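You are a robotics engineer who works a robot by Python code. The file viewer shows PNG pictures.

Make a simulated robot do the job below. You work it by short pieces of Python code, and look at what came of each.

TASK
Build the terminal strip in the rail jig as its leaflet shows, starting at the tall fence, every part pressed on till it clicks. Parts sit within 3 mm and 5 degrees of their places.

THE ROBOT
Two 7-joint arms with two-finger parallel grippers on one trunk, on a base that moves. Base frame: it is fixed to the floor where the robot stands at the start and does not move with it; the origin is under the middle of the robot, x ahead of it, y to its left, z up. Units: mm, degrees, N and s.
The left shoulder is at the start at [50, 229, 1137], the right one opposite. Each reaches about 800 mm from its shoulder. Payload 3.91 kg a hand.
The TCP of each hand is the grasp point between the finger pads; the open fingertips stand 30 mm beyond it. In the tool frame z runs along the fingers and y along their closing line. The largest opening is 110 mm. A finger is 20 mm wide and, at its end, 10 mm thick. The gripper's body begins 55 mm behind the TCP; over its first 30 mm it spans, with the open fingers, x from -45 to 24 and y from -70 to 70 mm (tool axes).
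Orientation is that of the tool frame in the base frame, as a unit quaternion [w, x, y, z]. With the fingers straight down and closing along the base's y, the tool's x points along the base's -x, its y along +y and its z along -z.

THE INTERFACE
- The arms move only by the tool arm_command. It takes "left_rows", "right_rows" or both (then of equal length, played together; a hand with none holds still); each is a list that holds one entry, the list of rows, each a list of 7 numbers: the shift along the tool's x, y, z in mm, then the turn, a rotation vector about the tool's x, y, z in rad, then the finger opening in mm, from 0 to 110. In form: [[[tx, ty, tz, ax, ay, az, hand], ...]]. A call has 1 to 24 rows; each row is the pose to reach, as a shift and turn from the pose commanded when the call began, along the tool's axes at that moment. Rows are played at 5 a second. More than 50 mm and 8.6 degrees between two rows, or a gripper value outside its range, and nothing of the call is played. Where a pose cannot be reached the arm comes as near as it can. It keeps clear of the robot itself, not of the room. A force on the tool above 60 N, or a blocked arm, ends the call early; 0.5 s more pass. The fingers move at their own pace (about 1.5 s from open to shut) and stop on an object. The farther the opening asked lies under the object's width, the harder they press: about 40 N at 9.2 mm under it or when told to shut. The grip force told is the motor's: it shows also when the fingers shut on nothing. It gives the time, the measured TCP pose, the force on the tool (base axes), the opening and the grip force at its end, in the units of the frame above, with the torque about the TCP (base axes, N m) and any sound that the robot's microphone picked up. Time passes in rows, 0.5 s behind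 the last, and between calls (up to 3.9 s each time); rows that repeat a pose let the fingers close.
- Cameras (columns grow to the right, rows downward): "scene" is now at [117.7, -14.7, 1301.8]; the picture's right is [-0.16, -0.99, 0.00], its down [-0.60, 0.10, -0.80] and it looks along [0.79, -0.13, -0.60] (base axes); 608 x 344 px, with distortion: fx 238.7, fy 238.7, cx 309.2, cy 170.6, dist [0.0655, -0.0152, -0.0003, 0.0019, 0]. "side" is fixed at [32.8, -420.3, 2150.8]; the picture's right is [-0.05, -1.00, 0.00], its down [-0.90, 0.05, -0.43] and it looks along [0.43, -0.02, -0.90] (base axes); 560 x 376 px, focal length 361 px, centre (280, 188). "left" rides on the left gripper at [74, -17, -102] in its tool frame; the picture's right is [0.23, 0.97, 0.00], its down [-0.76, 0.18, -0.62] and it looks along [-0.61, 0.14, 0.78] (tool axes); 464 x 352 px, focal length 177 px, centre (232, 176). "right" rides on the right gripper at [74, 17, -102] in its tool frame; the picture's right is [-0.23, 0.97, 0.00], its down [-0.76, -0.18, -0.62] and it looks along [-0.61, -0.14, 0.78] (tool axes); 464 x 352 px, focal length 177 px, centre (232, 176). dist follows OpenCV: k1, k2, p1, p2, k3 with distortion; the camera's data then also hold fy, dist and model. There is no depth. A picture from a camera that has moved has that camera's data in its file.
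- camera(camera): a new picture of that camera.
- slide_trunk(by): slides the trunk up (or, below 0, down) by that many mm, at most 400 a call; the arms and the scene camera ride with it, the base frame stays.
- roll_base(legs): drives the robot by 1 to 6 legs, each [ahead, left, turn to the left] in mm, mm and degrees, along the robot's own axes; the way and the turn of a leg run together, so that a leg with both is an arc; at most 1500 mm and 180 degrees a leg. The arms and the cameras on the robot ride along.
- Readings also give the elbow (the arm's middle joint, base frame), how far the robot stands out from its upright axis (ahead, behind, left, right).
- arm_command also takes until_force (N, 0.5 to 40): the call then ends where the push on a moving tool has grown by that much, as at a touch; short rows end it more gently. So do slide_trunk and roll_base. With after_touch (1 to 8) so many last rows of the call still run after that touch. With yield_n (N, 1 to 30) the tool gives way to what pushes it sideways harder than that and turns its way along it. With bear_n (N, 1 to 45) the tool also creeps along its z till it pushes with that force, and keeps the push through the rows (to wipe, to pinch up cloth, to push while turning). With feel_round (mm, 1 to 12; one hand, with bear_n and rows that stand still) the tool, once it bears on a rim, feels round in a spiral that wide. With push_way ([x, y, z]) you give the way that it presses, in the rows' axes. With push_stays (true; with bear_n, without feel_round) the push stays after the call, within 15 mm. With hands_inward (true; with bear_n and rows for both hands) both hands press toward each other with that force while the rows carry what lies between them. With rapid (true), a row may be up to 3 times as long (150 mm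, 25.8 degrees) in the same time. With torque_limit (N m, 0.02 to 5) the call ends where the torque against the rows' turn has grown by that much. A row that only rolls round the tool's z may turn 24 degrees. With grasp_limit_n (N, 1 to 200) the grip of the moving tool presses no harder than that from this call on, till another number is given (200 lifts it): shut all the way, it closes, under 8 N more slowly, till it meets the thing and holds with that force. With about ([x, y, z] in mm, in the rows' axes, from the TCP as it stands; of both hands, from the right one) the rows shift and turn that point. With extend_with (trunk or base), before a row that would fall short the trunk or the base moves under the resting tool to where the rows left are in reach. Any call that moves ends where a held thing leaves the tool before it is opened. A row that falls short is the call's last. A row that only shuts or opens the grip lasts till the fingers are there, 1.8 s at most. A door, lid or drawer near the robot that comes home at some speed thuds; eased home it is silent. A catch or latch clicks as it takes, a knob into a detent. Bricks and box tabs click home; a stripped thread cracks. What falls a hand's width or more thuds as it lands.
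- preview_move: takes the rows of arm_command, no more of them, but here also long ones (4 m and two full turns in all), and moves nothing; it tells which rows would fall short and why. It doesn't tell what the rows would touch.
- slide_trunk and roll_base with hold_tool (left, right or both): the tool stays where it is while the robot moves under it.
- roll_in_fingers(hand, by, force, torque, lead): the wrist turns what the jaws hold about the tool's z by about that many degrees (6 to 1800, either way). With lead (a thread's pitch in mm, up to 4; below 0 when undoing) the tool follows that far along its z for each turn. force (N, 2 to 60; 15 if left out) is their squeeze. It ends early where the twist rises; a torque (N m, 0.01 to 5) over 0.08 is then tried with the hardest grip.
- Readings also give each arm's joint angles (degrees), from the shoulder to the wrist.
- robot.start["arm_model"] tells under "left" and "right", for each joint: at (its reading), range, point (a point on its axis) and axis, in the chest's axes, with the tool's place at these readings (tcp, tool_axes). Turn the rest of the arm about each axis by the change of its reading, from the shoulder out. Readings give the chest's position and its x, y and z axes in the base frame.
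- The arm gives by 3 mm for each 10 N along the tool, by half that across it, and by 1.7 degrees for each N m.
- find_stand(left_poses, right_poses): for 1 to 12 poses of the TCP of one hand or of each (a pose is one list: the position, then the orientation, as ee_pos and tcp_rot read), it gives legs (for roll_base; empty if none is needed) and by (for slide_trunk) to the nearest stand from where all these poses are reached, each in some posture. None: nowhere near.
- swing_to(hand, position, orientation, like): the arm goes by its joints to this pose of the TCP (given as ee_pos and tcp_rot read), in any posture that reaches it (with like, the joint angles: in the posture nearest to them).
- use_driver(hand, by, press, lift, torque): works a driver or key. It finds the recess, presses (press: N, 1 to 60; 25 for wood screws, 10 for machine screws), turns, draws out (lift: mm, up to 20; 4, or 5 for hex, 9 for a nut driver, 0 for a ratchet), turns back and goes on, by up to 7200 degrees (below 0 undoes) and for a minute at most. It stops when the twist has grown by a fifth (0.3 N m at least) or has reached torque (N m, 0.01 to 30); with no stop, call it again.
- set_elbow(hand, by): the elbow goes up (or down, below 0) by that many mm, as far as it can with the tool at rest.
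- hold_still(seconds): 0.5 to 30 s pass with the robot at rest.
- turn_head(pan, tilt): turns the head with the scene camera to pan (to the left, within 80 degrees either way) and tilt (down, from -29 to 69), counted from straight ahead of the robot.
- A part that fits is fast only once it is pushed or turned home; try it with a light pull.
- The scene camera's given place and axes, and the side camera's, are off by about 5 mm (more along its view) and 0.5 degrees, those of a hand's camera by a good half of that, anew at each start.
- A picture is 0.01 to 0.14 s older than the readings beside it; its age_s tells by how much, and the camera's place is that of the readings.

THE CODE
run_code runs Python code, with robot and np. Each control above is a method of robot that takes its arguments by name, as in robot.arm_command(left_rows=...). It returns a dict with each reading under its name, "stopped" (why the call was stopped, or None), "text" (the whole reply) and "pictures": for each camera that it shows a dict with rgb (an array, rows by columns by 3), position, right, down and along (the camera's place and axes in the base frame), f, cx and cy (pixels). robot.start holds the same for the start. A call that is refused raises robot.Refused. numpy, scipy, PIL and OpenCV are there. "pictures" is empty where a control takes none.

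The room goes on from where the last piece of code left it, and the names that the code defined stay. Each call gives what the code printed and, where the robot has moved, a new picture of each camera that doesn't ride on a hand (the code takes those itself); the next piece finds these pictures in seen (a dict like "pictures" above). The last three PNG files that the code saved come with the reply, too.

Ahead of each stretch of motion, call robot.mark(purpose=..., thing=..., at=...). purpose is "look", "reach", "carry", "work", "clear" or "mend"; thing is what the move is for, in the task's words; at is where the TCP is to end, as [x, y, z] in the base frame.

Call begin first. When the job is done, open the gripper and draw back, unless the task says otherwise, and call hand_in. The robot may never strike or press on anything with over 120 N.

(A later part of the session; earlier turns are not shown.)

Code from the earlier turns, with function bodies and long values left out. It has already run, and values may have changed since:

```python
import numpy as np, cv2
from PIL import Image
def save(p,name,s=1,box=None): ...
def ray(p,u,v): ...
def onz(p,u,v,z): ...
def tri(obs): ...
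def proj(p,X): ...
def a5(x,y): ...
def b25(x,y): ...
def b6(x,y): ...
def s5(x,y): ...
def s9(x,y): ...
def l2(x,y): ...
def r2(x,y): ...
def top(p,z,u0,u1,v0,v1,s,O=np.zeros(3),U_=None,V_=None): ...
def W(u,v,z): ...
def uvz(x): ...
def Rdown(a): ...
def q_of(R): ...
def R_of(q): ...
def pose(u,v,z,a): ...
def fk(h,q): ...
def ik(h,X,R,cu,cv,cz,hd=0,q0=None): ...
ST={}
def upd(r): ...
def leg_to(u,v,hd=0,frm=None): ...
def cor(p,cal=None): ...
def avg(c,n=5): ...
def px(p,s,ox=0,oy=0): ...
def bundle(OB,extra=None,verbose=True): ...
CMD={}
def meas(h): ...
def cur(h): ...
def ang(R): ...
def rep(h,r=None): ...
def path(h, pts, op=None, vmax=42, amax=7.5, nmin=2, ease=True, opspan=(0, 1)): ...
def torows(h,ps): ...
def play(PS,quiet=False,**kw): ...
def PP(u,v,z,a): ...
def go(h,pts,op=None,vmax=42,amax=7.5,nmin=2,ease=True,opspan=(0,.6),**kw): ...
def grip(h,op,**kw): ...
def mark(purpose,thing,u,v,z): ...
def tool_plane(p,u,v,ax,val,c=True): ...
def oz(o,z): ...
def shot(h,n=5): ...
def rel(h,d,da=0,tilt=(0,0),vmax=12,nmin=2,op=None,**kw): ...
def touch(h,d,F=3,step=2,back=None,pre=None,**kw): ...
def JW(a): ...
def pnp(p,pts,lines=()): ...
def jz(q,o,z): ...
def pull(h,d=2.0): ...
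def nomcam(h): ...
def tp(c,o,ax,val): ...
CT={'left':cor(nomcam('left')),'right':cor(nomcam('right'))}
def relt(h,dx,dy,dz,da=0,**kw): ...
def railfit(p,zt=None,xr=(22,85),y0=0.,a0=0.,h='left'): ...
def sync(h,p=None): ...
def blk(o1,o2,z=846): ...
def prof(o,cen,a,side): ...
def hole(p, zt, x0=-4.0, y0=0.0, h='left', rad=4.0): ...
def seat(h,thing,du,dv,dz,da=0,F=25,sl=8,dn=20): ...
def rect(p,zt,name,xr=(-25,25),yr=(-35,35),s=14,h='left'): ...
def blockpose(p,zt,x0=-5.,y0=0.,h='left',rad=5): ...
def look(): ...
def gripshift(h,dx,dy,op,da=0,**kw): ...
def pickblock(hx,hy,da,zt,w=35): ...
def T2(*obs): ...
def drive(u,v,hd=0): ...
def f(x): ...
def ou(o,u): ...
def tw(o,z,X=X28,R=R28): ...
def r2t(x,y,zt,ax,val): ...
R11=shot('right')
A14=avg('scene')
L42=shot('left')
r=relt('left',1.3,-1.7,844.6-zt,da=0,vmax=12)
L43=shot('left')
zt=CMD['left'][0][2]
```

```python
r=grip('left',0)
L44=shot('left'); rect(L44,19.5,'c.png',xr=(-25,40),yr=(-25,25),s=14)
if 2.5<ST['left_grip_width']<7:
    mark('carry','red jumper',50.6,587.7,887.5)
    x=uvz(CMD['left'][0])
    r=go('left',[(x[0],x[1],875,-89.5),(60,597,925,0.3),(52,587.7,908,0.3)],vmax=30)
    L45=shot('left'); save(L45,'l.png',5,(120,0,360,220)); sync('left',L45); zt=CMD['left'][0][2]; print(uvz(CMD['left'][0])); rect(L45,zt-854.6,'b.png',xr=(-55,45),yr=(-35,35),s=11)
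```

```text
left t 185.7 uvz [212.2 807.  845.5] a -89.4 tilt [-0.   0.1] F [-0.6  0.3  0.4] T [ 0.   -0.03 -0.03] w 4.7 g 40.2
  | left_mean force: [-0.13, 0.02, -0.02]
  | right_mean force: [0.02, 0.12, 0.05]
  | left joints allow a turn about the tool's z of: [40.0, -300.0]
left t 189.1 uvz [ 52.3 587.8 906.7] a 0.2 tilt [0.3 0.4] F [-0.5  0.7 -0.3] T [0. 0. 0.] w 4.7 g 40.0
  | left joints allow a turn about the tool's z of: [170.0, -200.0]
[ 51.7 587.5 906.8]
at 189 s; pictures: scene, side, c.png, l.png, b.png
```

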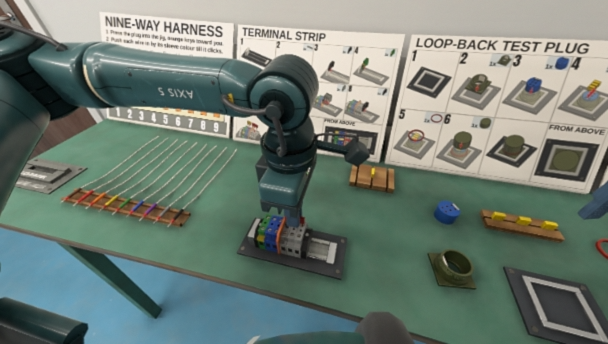

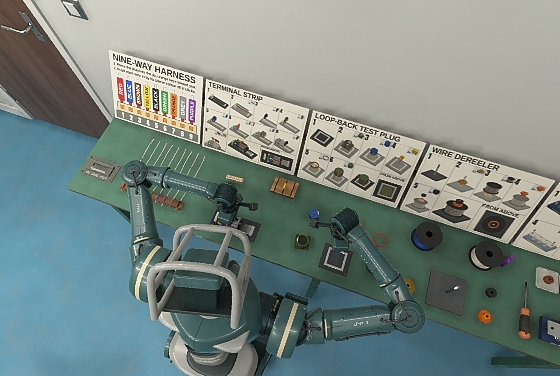

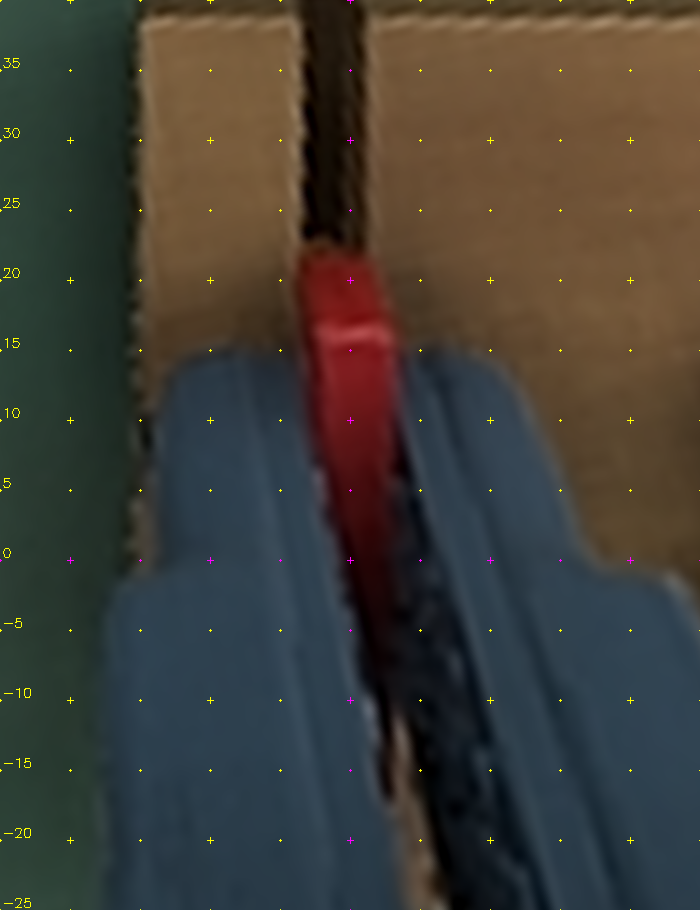

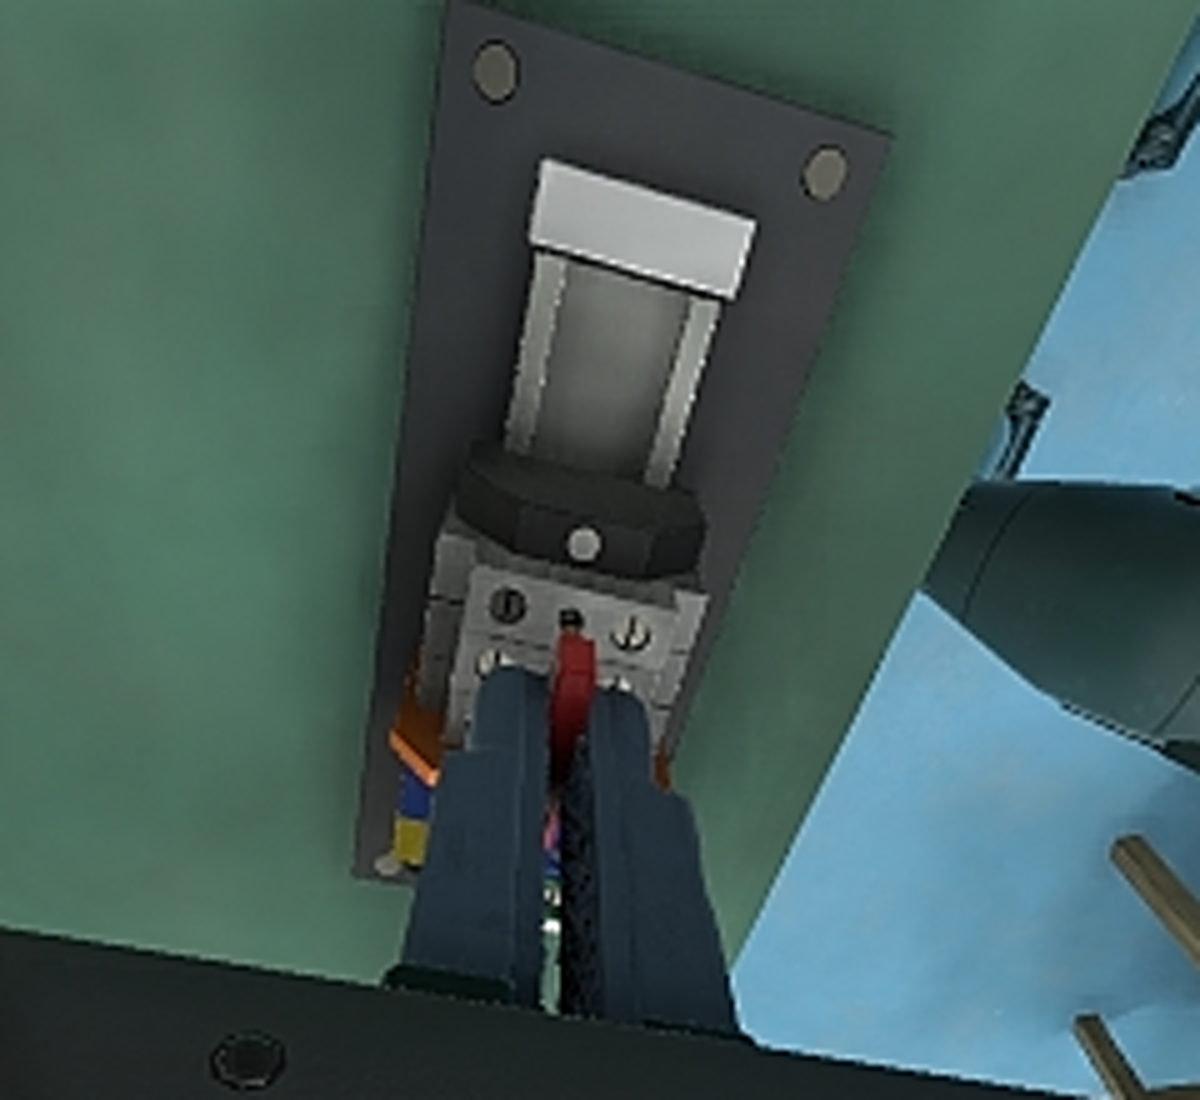

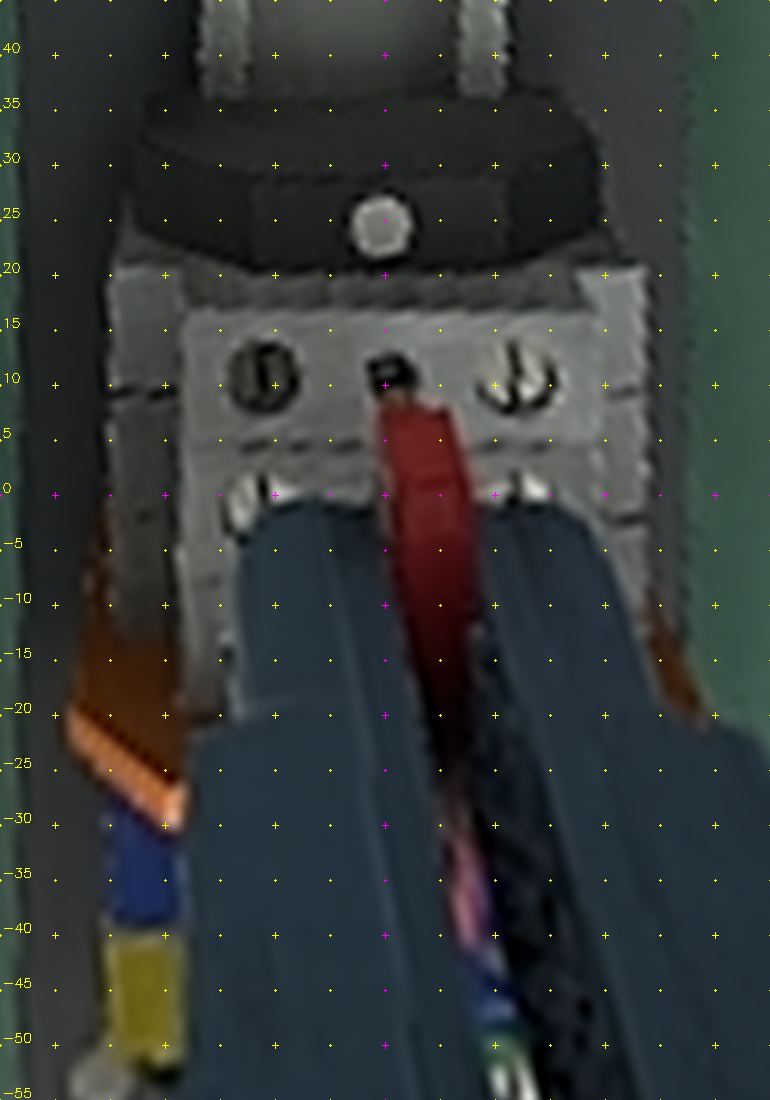

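```python
y5=px(L45,5,120,0); a_,b_=[tp(CT['left'],y5(*q),2,zt-806.7) for q in [(496,71),(825,174)]]; print(a_,b_); railfit(L45,xr=(32,58))
r=rel('left',(-1.3,-0.2,-8),tilt=(-0.2,-0.3),vmax=6)
L46=shot('left'); sync('left',L46); zt=CMD['left'][0][2]; print(uvz(CMD['left'][0])); rect(L46,zt-854.6,'b.png',xr=(-15,35),yr=(-25,25),s=20); railfit(L46,xr=(32,58))
A14=avg('scene'); save(A14,'a.png',14,(250,195,330,265))
```

```text
[ 82.72535978 -29.34823731 100.1       ] [ 82.68605561  30.59588889 100.1       ]
rail zt 93.4: y at x=0 0.45, needs da 0.17; width 34.94..34.92
left t 190.0 uvz [ 51.7 587.9 899.9] a 0.7 tilt [-0.3  0. ] F [0.3 0.7 0.2] T [-0.    0.01  0.  ] w 4.7 g 40.1
  | left joints allow a turn about the tool's z of: [170.0, -200.0]
[ 52.  587.7 899.8]
rail zt 86.2: y at x=0 0.50, needs da -0.26; width 35.19..35.24
at 190 s; pictures: scene, side, b.png, a.png
```

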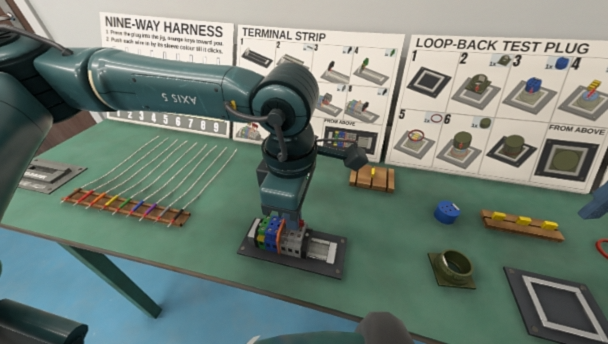

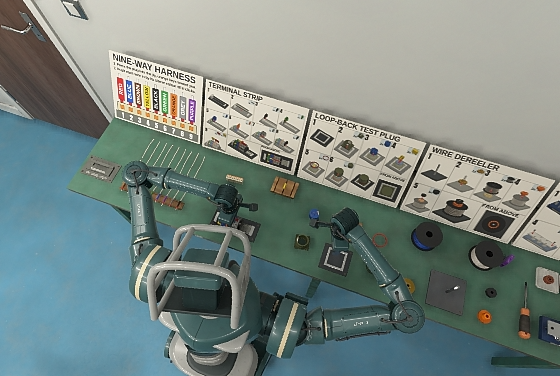

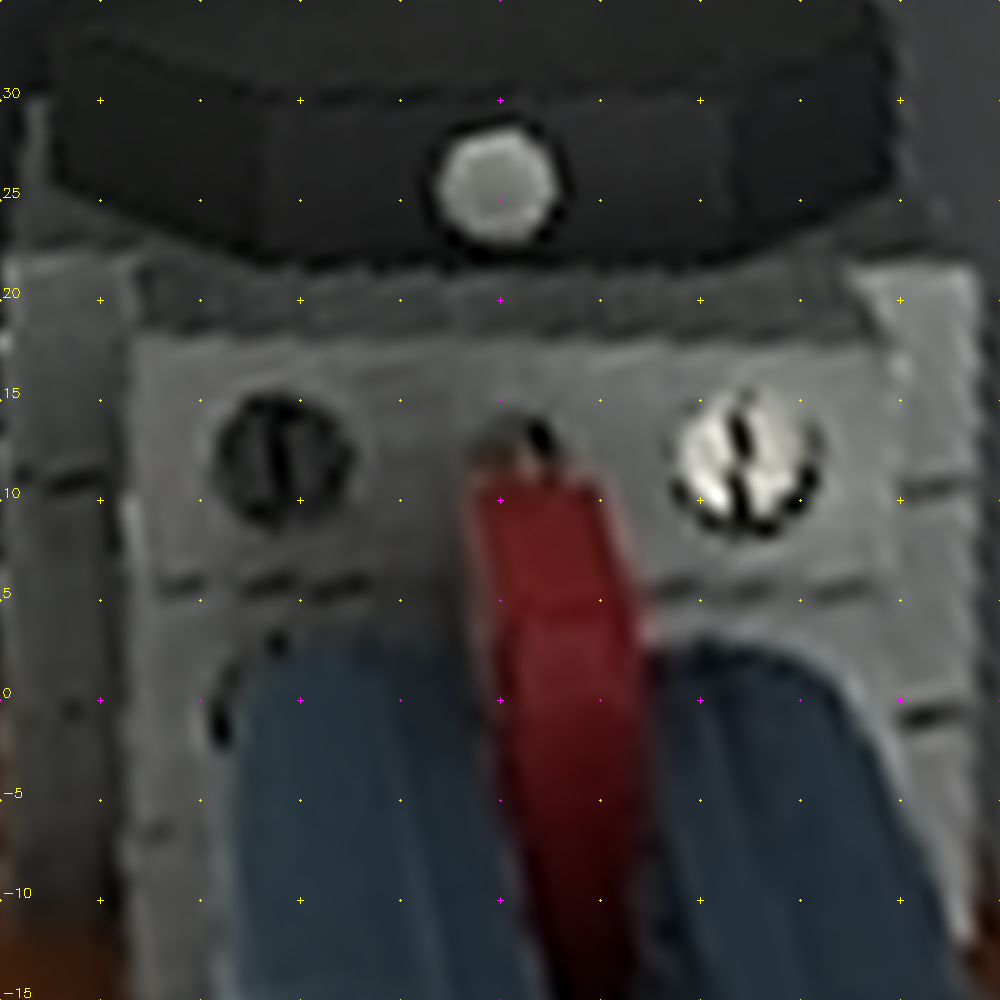

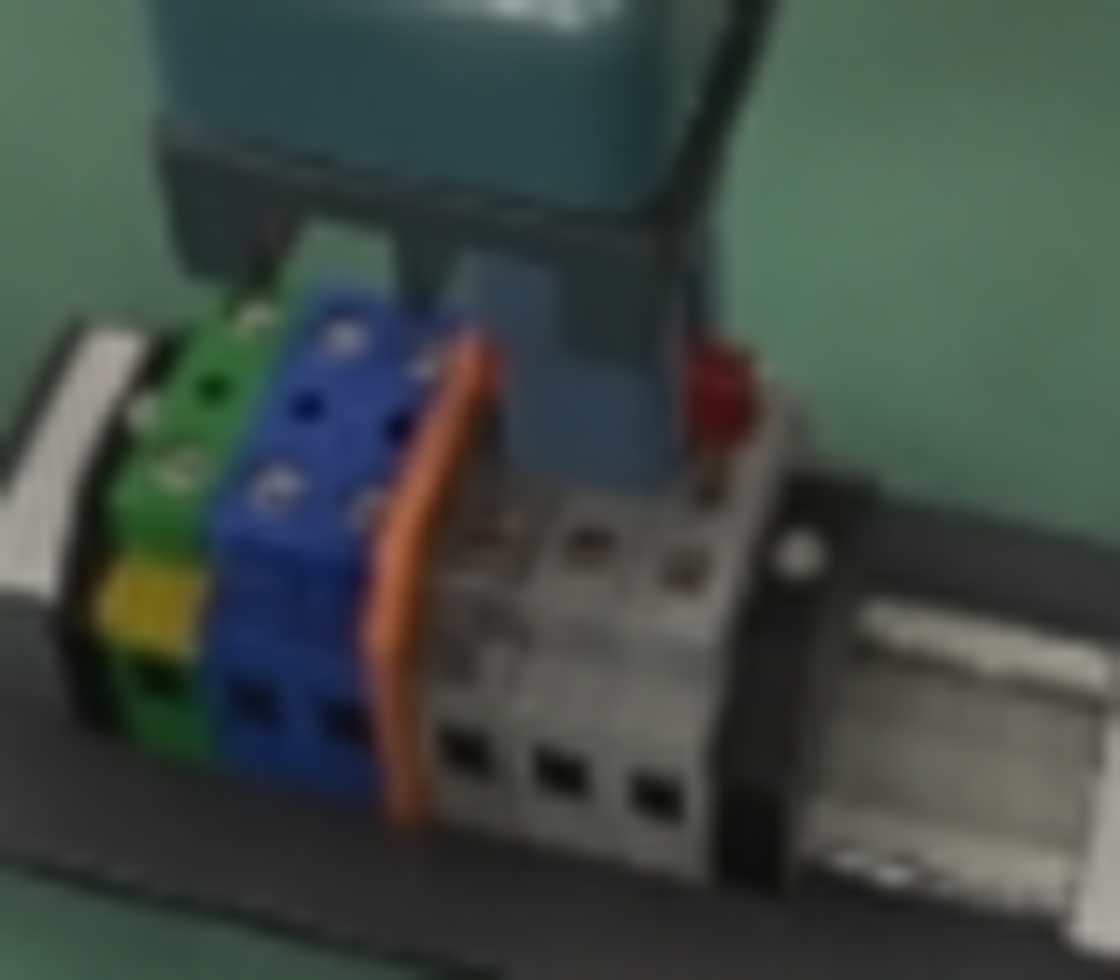

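```python
mark('work','red jumper',51.5,587.3,887.3)
r=touch('left',(0,0,-16),F=7,step=1.3,pre=(-0.1,-0.4,-0.3,-0.2))
L47=shot('left'); zt=(L47['tool'][0][2]+L47['position'][2]-102)/2; print(zt); rect(L47,zt-854.6,'b.png',xr=(-15,35),yr=(-25,25),s=20)
A14=avg('scene'); save(A14,'a.png',14,(250,195,330,265))
```

```text
left t 193.6 uvz [ 49.6 587.6 885.8] a 0.3 tilt [-0.1 -0.1] F [-0.7 -0.2  0.6] T [ 0.04 -0.09 -0.01] w 4.7 g 39.7
  STOPPED: stopped in row 14 (left hand): the force on the tool changed by as much as was asked; the commanded pose now lies on the row's line, as far along as the tool got
  | left joints allow a turn about the tool's z of: [170.0, -170.0]
  | heard: snap
  | stopped in row 14 (left hand): the force on the tool changed by as much as was asked; the commanded pose now lies on the row's line, as far along as the tool got
  cmd [ 51.9 587.3 885.8] 0.1
885.5999999999999
at 194 s; pictures: scene, side, b.png, a.png
```

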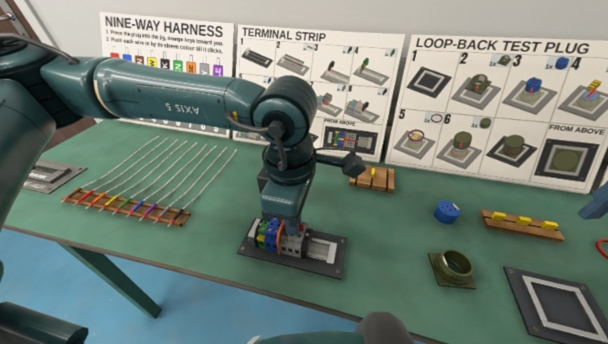

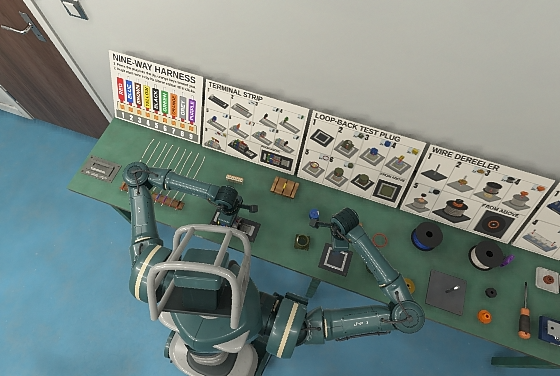

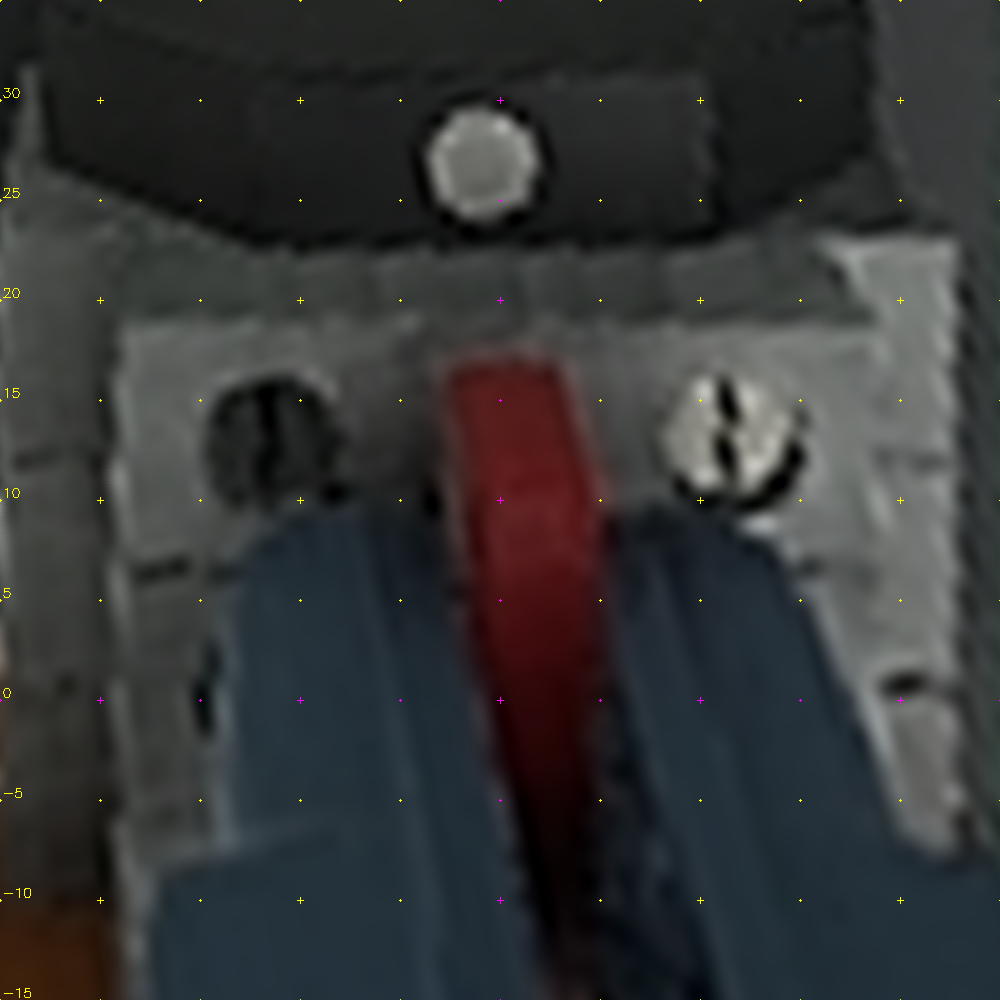

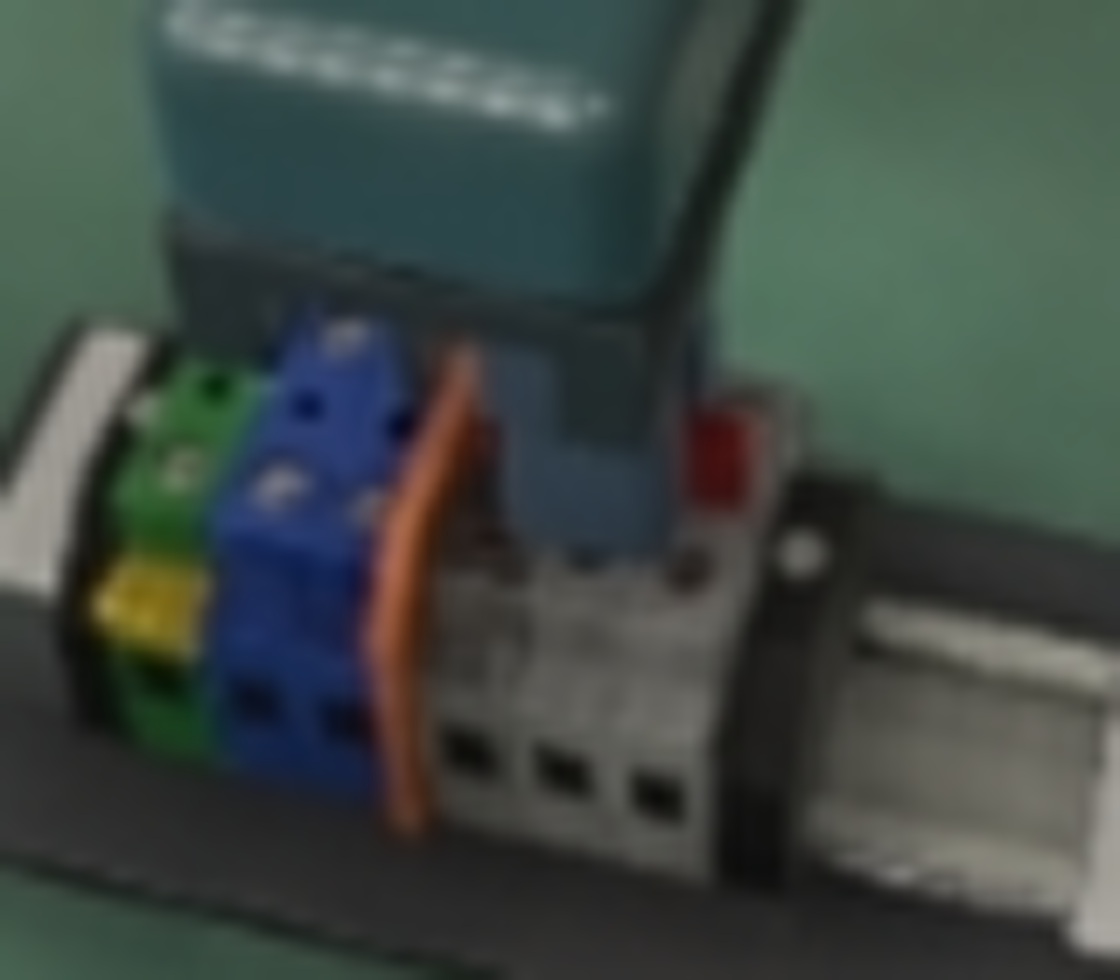

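```python
sync('left',L47)
mark('clear','red jumper',52,588,915)
r=grip('left',20,quiet=True)
mark('reach','yellow jumper',177,808.8,844.6)
r=go('left',[(52,588,918,0),(168,795,895,-89.5),(177,808.8,868,-89.5)],vmax=34)
L48=shot('left'); save(L48,'l.png',7,(150,70,320,220)); sync('left',L48); zt=CMD['left'][0][2]; print(uvz(CMD['left'][0])); rect(L48,zt-826,'b.png',xr=(-30,45),yr=(-30,30),s=12)
```

```text
left t 197.8 uvz [177.7 810.3 868.4] a -89.4 tilt [0. 0.] F [ 0.4 -0.2  0.1] T [-0.01  0.01 -0.01] w 19.6 g 0.0
  | left joints allow a turn about the tool's z of: [40.0, -300.0]
[177.9 810.5 868. ]
at 198 s; pictures: scene, side, l.png, b.png
```

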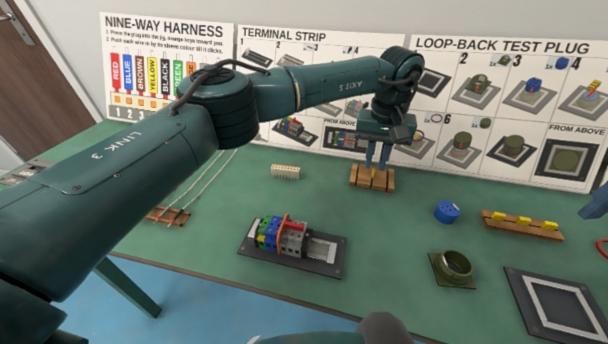

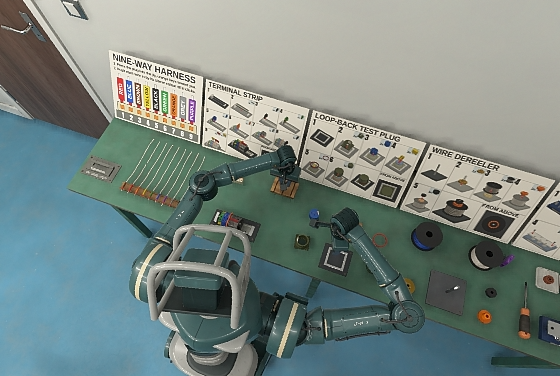

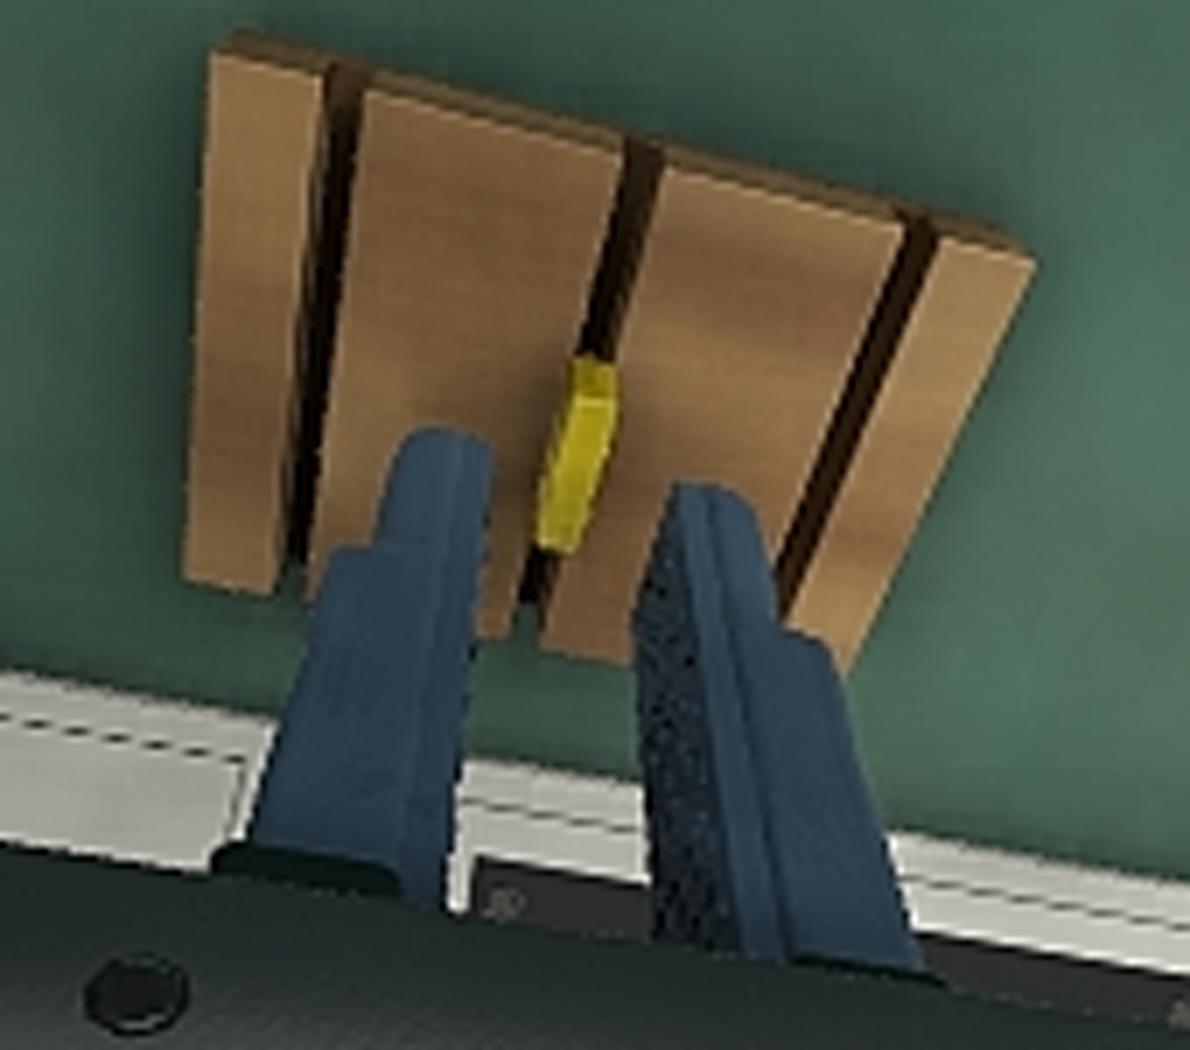

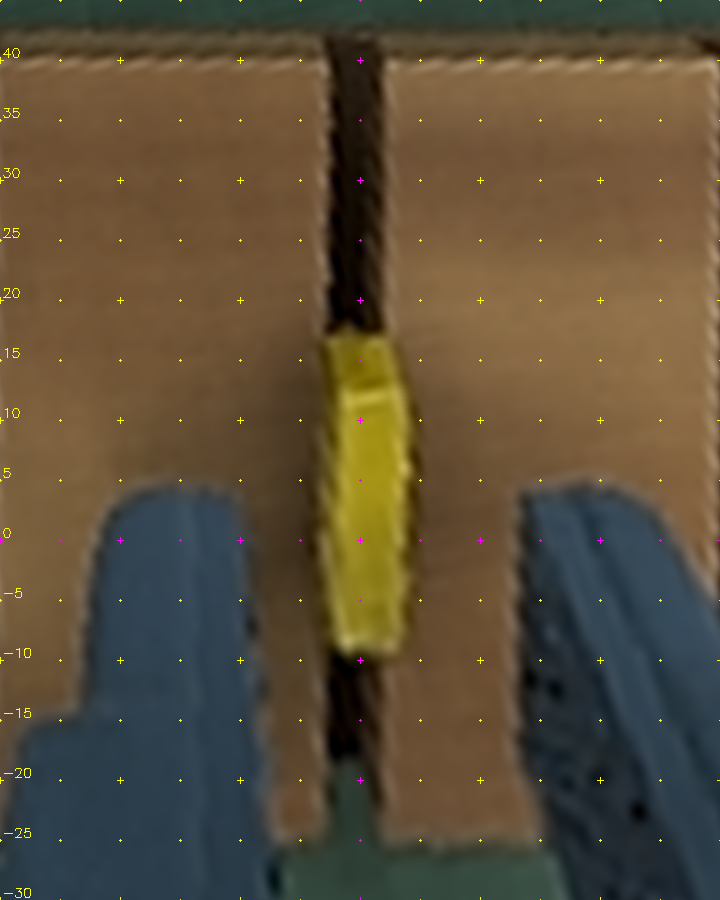

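```python
r=relt('left',0.3,0.8,844.9-zt,da=0,vmax=12)
L49=shot('left'); sync('left',L49); print(uvz(CMD['left'][0]))
r=grip('left',0)
L50=shot('left'); rect(L49,19,'c.png',xr=(-20,30),yr=(-15,15),s=18); i1=np.array(Image.open('c.png')); rect(L50,19,'c.png',xr=(-20,30),yr=(-15,15),s=18); save(np.hstack([i1,np.array(Image.open('c.png'))]),'c.png')
if 2.5<ST['left_grip_width']<7:
    mark('carry','yellow jumper',15.4,587.5,886)
    x=uvz(CMD['left'][0])
    r=go('left',[(x[0],x[1],875,-89.5),(50,680,920,-25),(14,597,924,0.1),(14,587.5,908,0.1)],vmax=30)
    L51=shot('left'); save(L51,'l.png',5,(120,0,360,220)); sync('left',L51); zt=CMD['left'][0][2]; print(uvz(CMD['left'][0])); rect(L51,zt-854.6,'b.png',xr=(-35,65),yr=(-35,35),s=11)
```

```text
left t 198.9 uvz [176.3 810.1 845.9] a -89.4 tilt [0. 0.] F [-0.6 -0.5  1.4] T [-0.    0.01  0.  ] w 19.6 g 0.0
  | left joints allow a turn about the tool's z of: [40.0, -300.0]
[176.1 810.3 845.5]
left t 199.7 uvz [176.5 810.1 845.9] a -89.4 tilt [0. 0.] F [0.9 0.8 0.4] T [0.01 0.04 0.  ] w 4.6 g 40.5
  | left_mean force: [-0.17, 0.21, 0.16]
  | right_mean force: [-0.14, 0.22, 0.12]
  | left joints allow a turn about the tool's z of: [40.0, -300.0]
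left t 203.1 uvz [ 14.5 584.9 908.8] a 0.3 tilt [0.2 0. ] F [-0.4  0.4 -0.4] T [-0.01  0.01 -0.03] w 4.6 g 39.2
  | left joints allow a turn about the tool's z of: [160.0, -180.0]
[ 14.9 585.5 908.3]
at 203 s; pictures: scene, side, c.png, l.png, b.png
```

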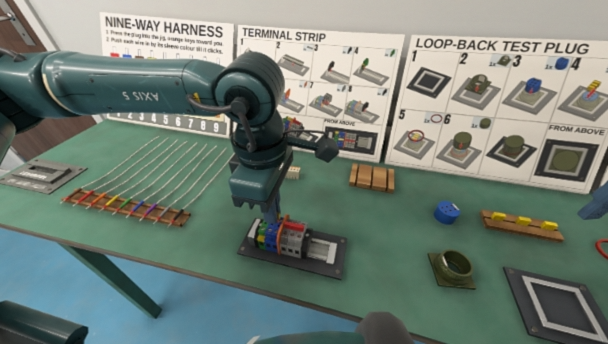

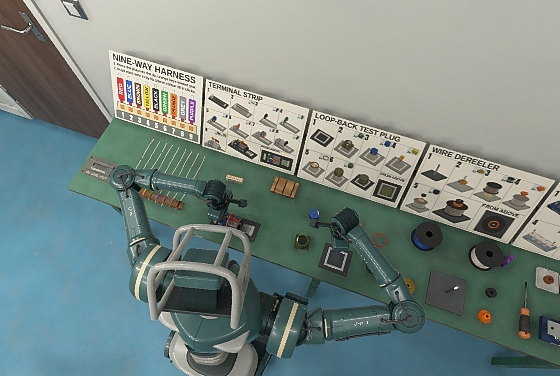

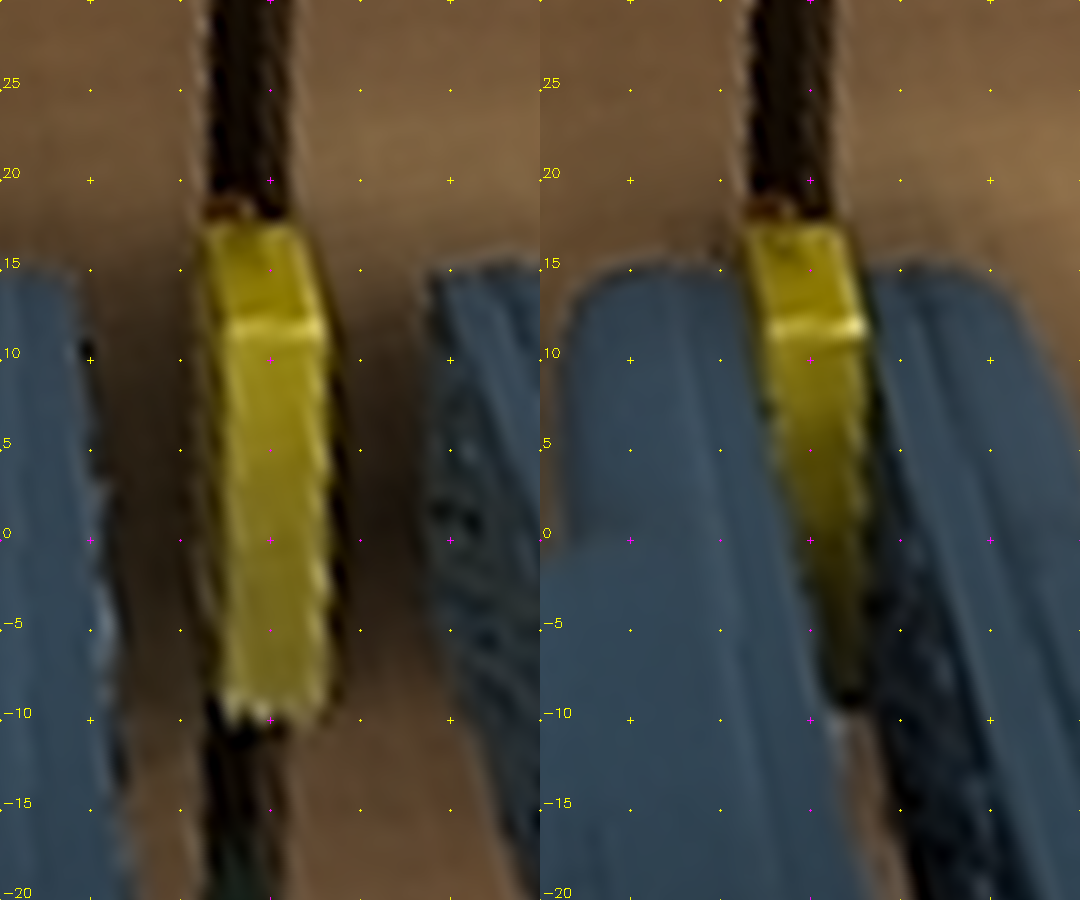

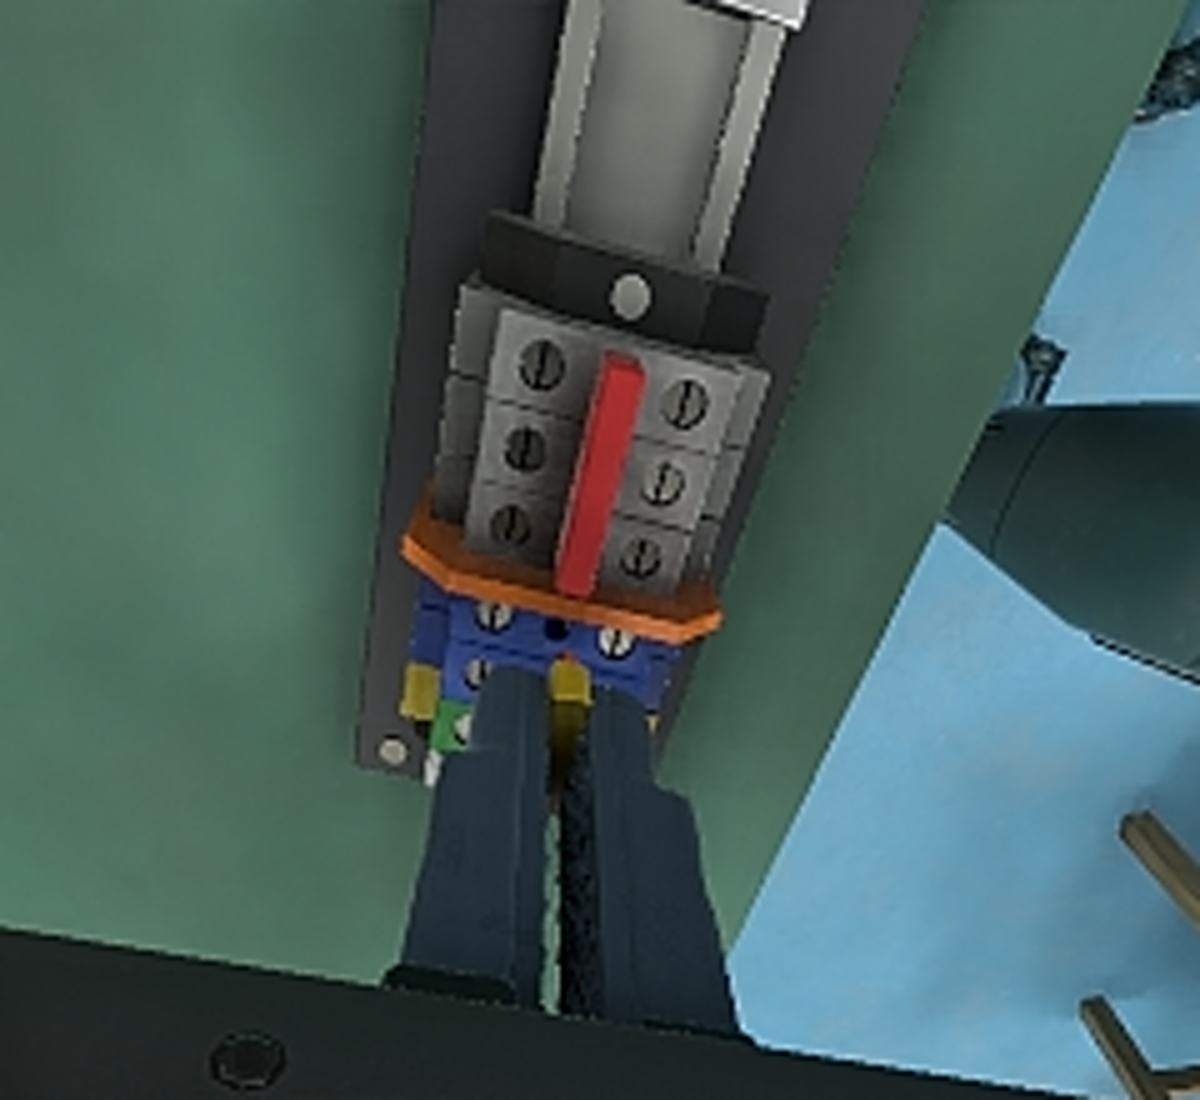

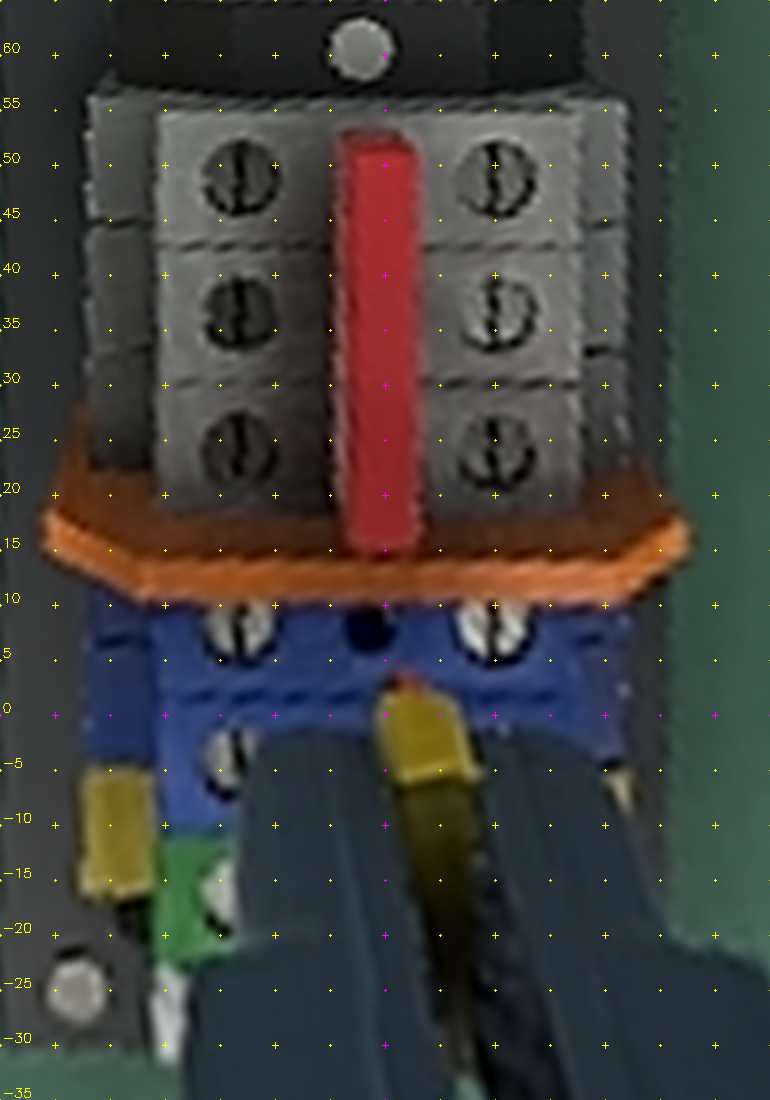

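```python
r=rel('left',(0.5,1.8,-9),vmax=6)
L52=shot('left'); sync('left',L52); zt=CMD['left'][0][2]; print(uvz(CMD['left'][0])); rect(L52,zt-854.6,'b.png',xr=(-20,60),yr=(-30,30),s=14)
A14=avg('scene'); save(A14,'a.png',14,(240,195,320,265))
```

```text
left t 203.9 uvz [ 15.2 587.4 900.8] a 0.2 tilt [ 0.1 -0.1] F [-0.   0.3  0.6] T [0.01 0.02 0.02] w 4.6 g 39.8
  | left joints allow a turn about the tool's z of: [160.0, -180.0]
[ 14.6 588.1 900.2]
at 204 s; pictures: scene, side, b.png, a.png
```

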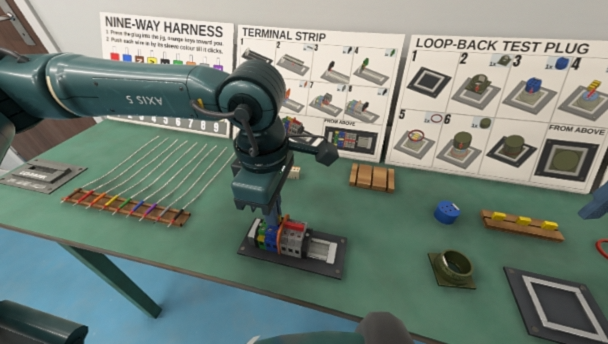

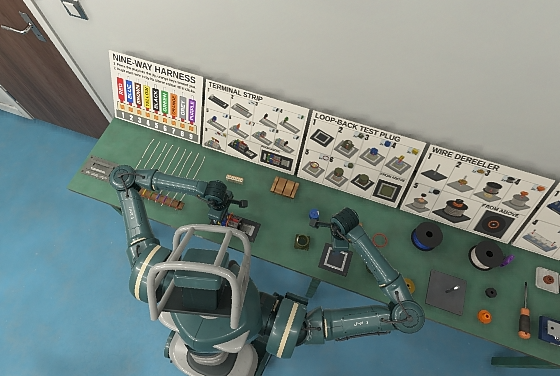

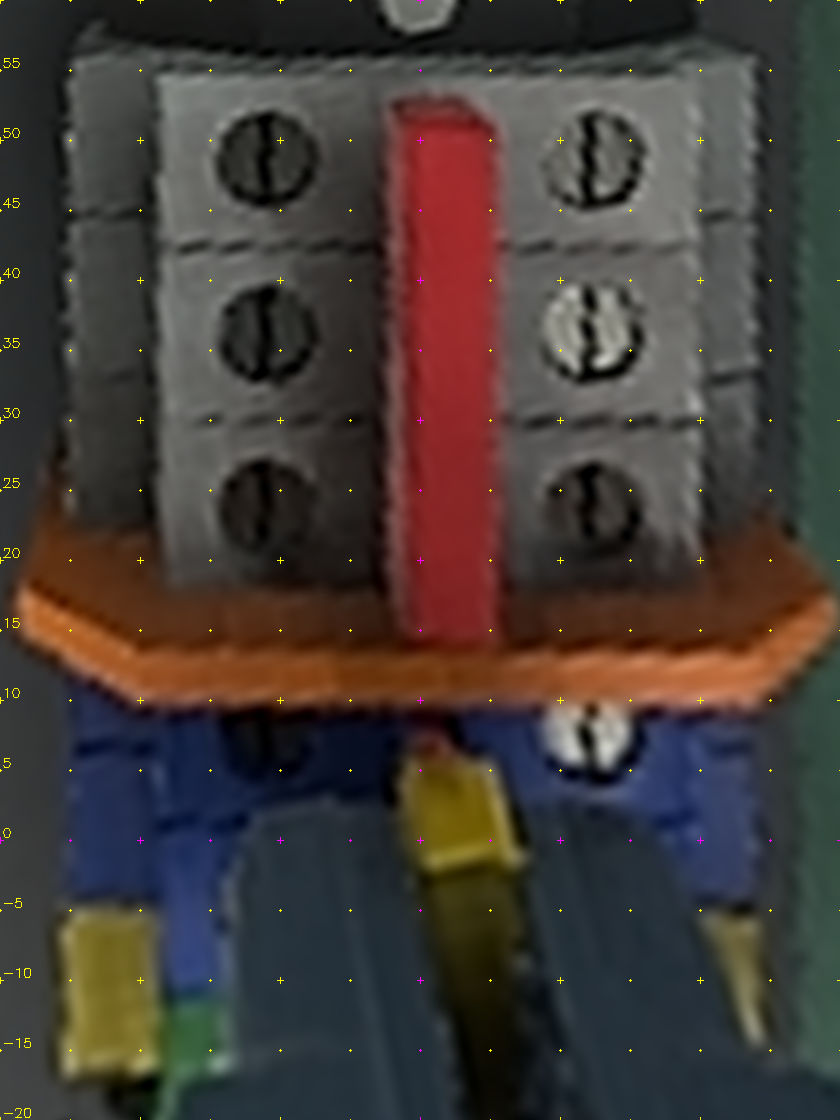

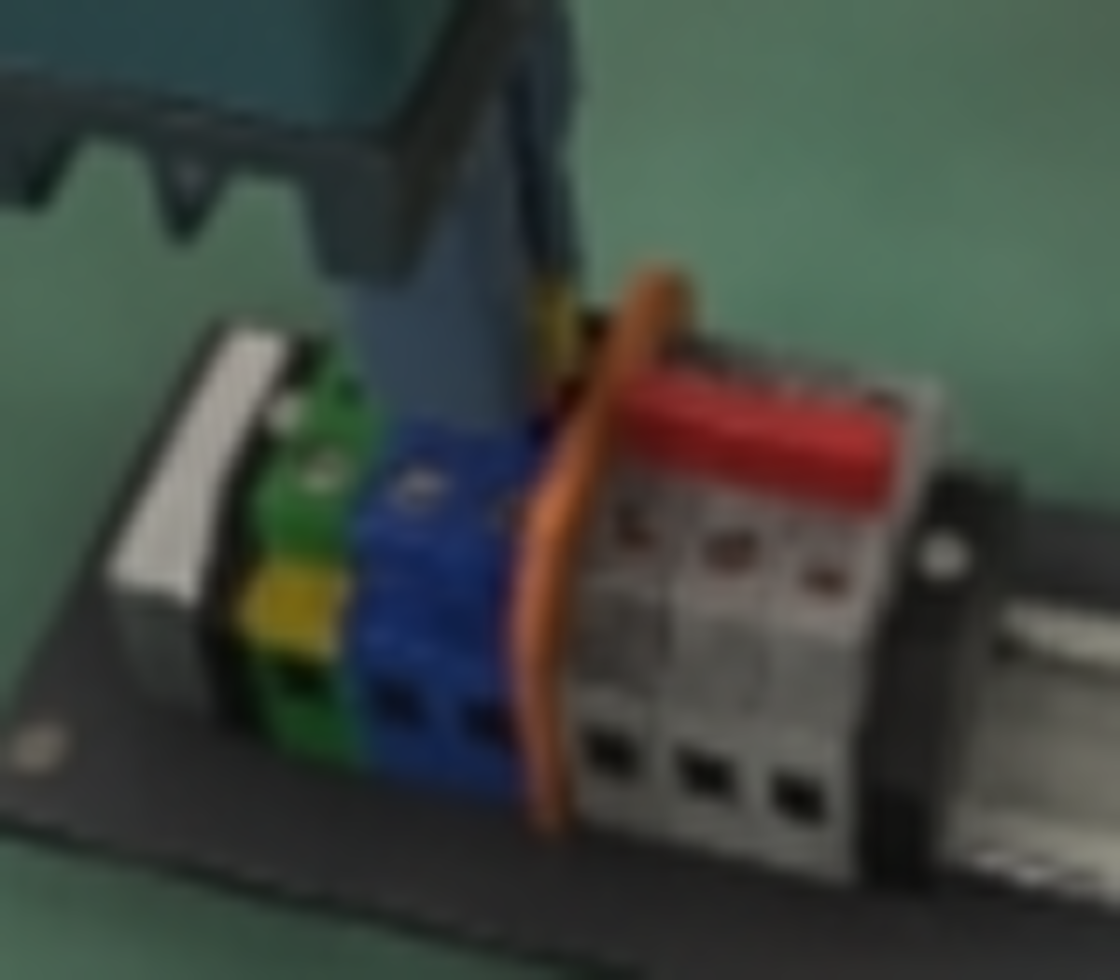

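```python
mark('work','yellow jumper',15,587.7,886)
r=touch('left',(0,0,-19),F=10,step=1.4,pre=(0.2,-0.25,-0.3,0))
L53=shot('left'); zt=(L53['tool'][0][2]+L53['position'][2]-102)/2; print(zt); rect(L53,zt-854.6,'b.png',xr=(-20,60),yr=(-30,30),s=14)
A14=avg('scene'); save(A14,'a.png',14,(240,195,320,265))
```

```text
left t 207.4 uvz [ 15.4 587.  885.8] a 0.2 tilt [ 0.1 -0.1] F [-0.2  0.   0.1] T [-0.    0.01 -0.02] w 4.6 g 39.7
  STOPPED: stopped in row 15 (left hand): the force on the tool changed by as much as was asked; the commanded pose now lies on the row's line, as far along as the tool got
  | left joints allow a turn about the tool's z of: [160.0, -180.0]
  | heard: snap
  | stopped in row 15 (left hand): the force on the tool changed by as much as was asked; the commanded pose now lies on the row's line, as far along as the tool got
  cmd [ 14.8 587.8 885.8] 0.1
885.15
at 207 s; pictures: scene, side, b.png, a.png
```

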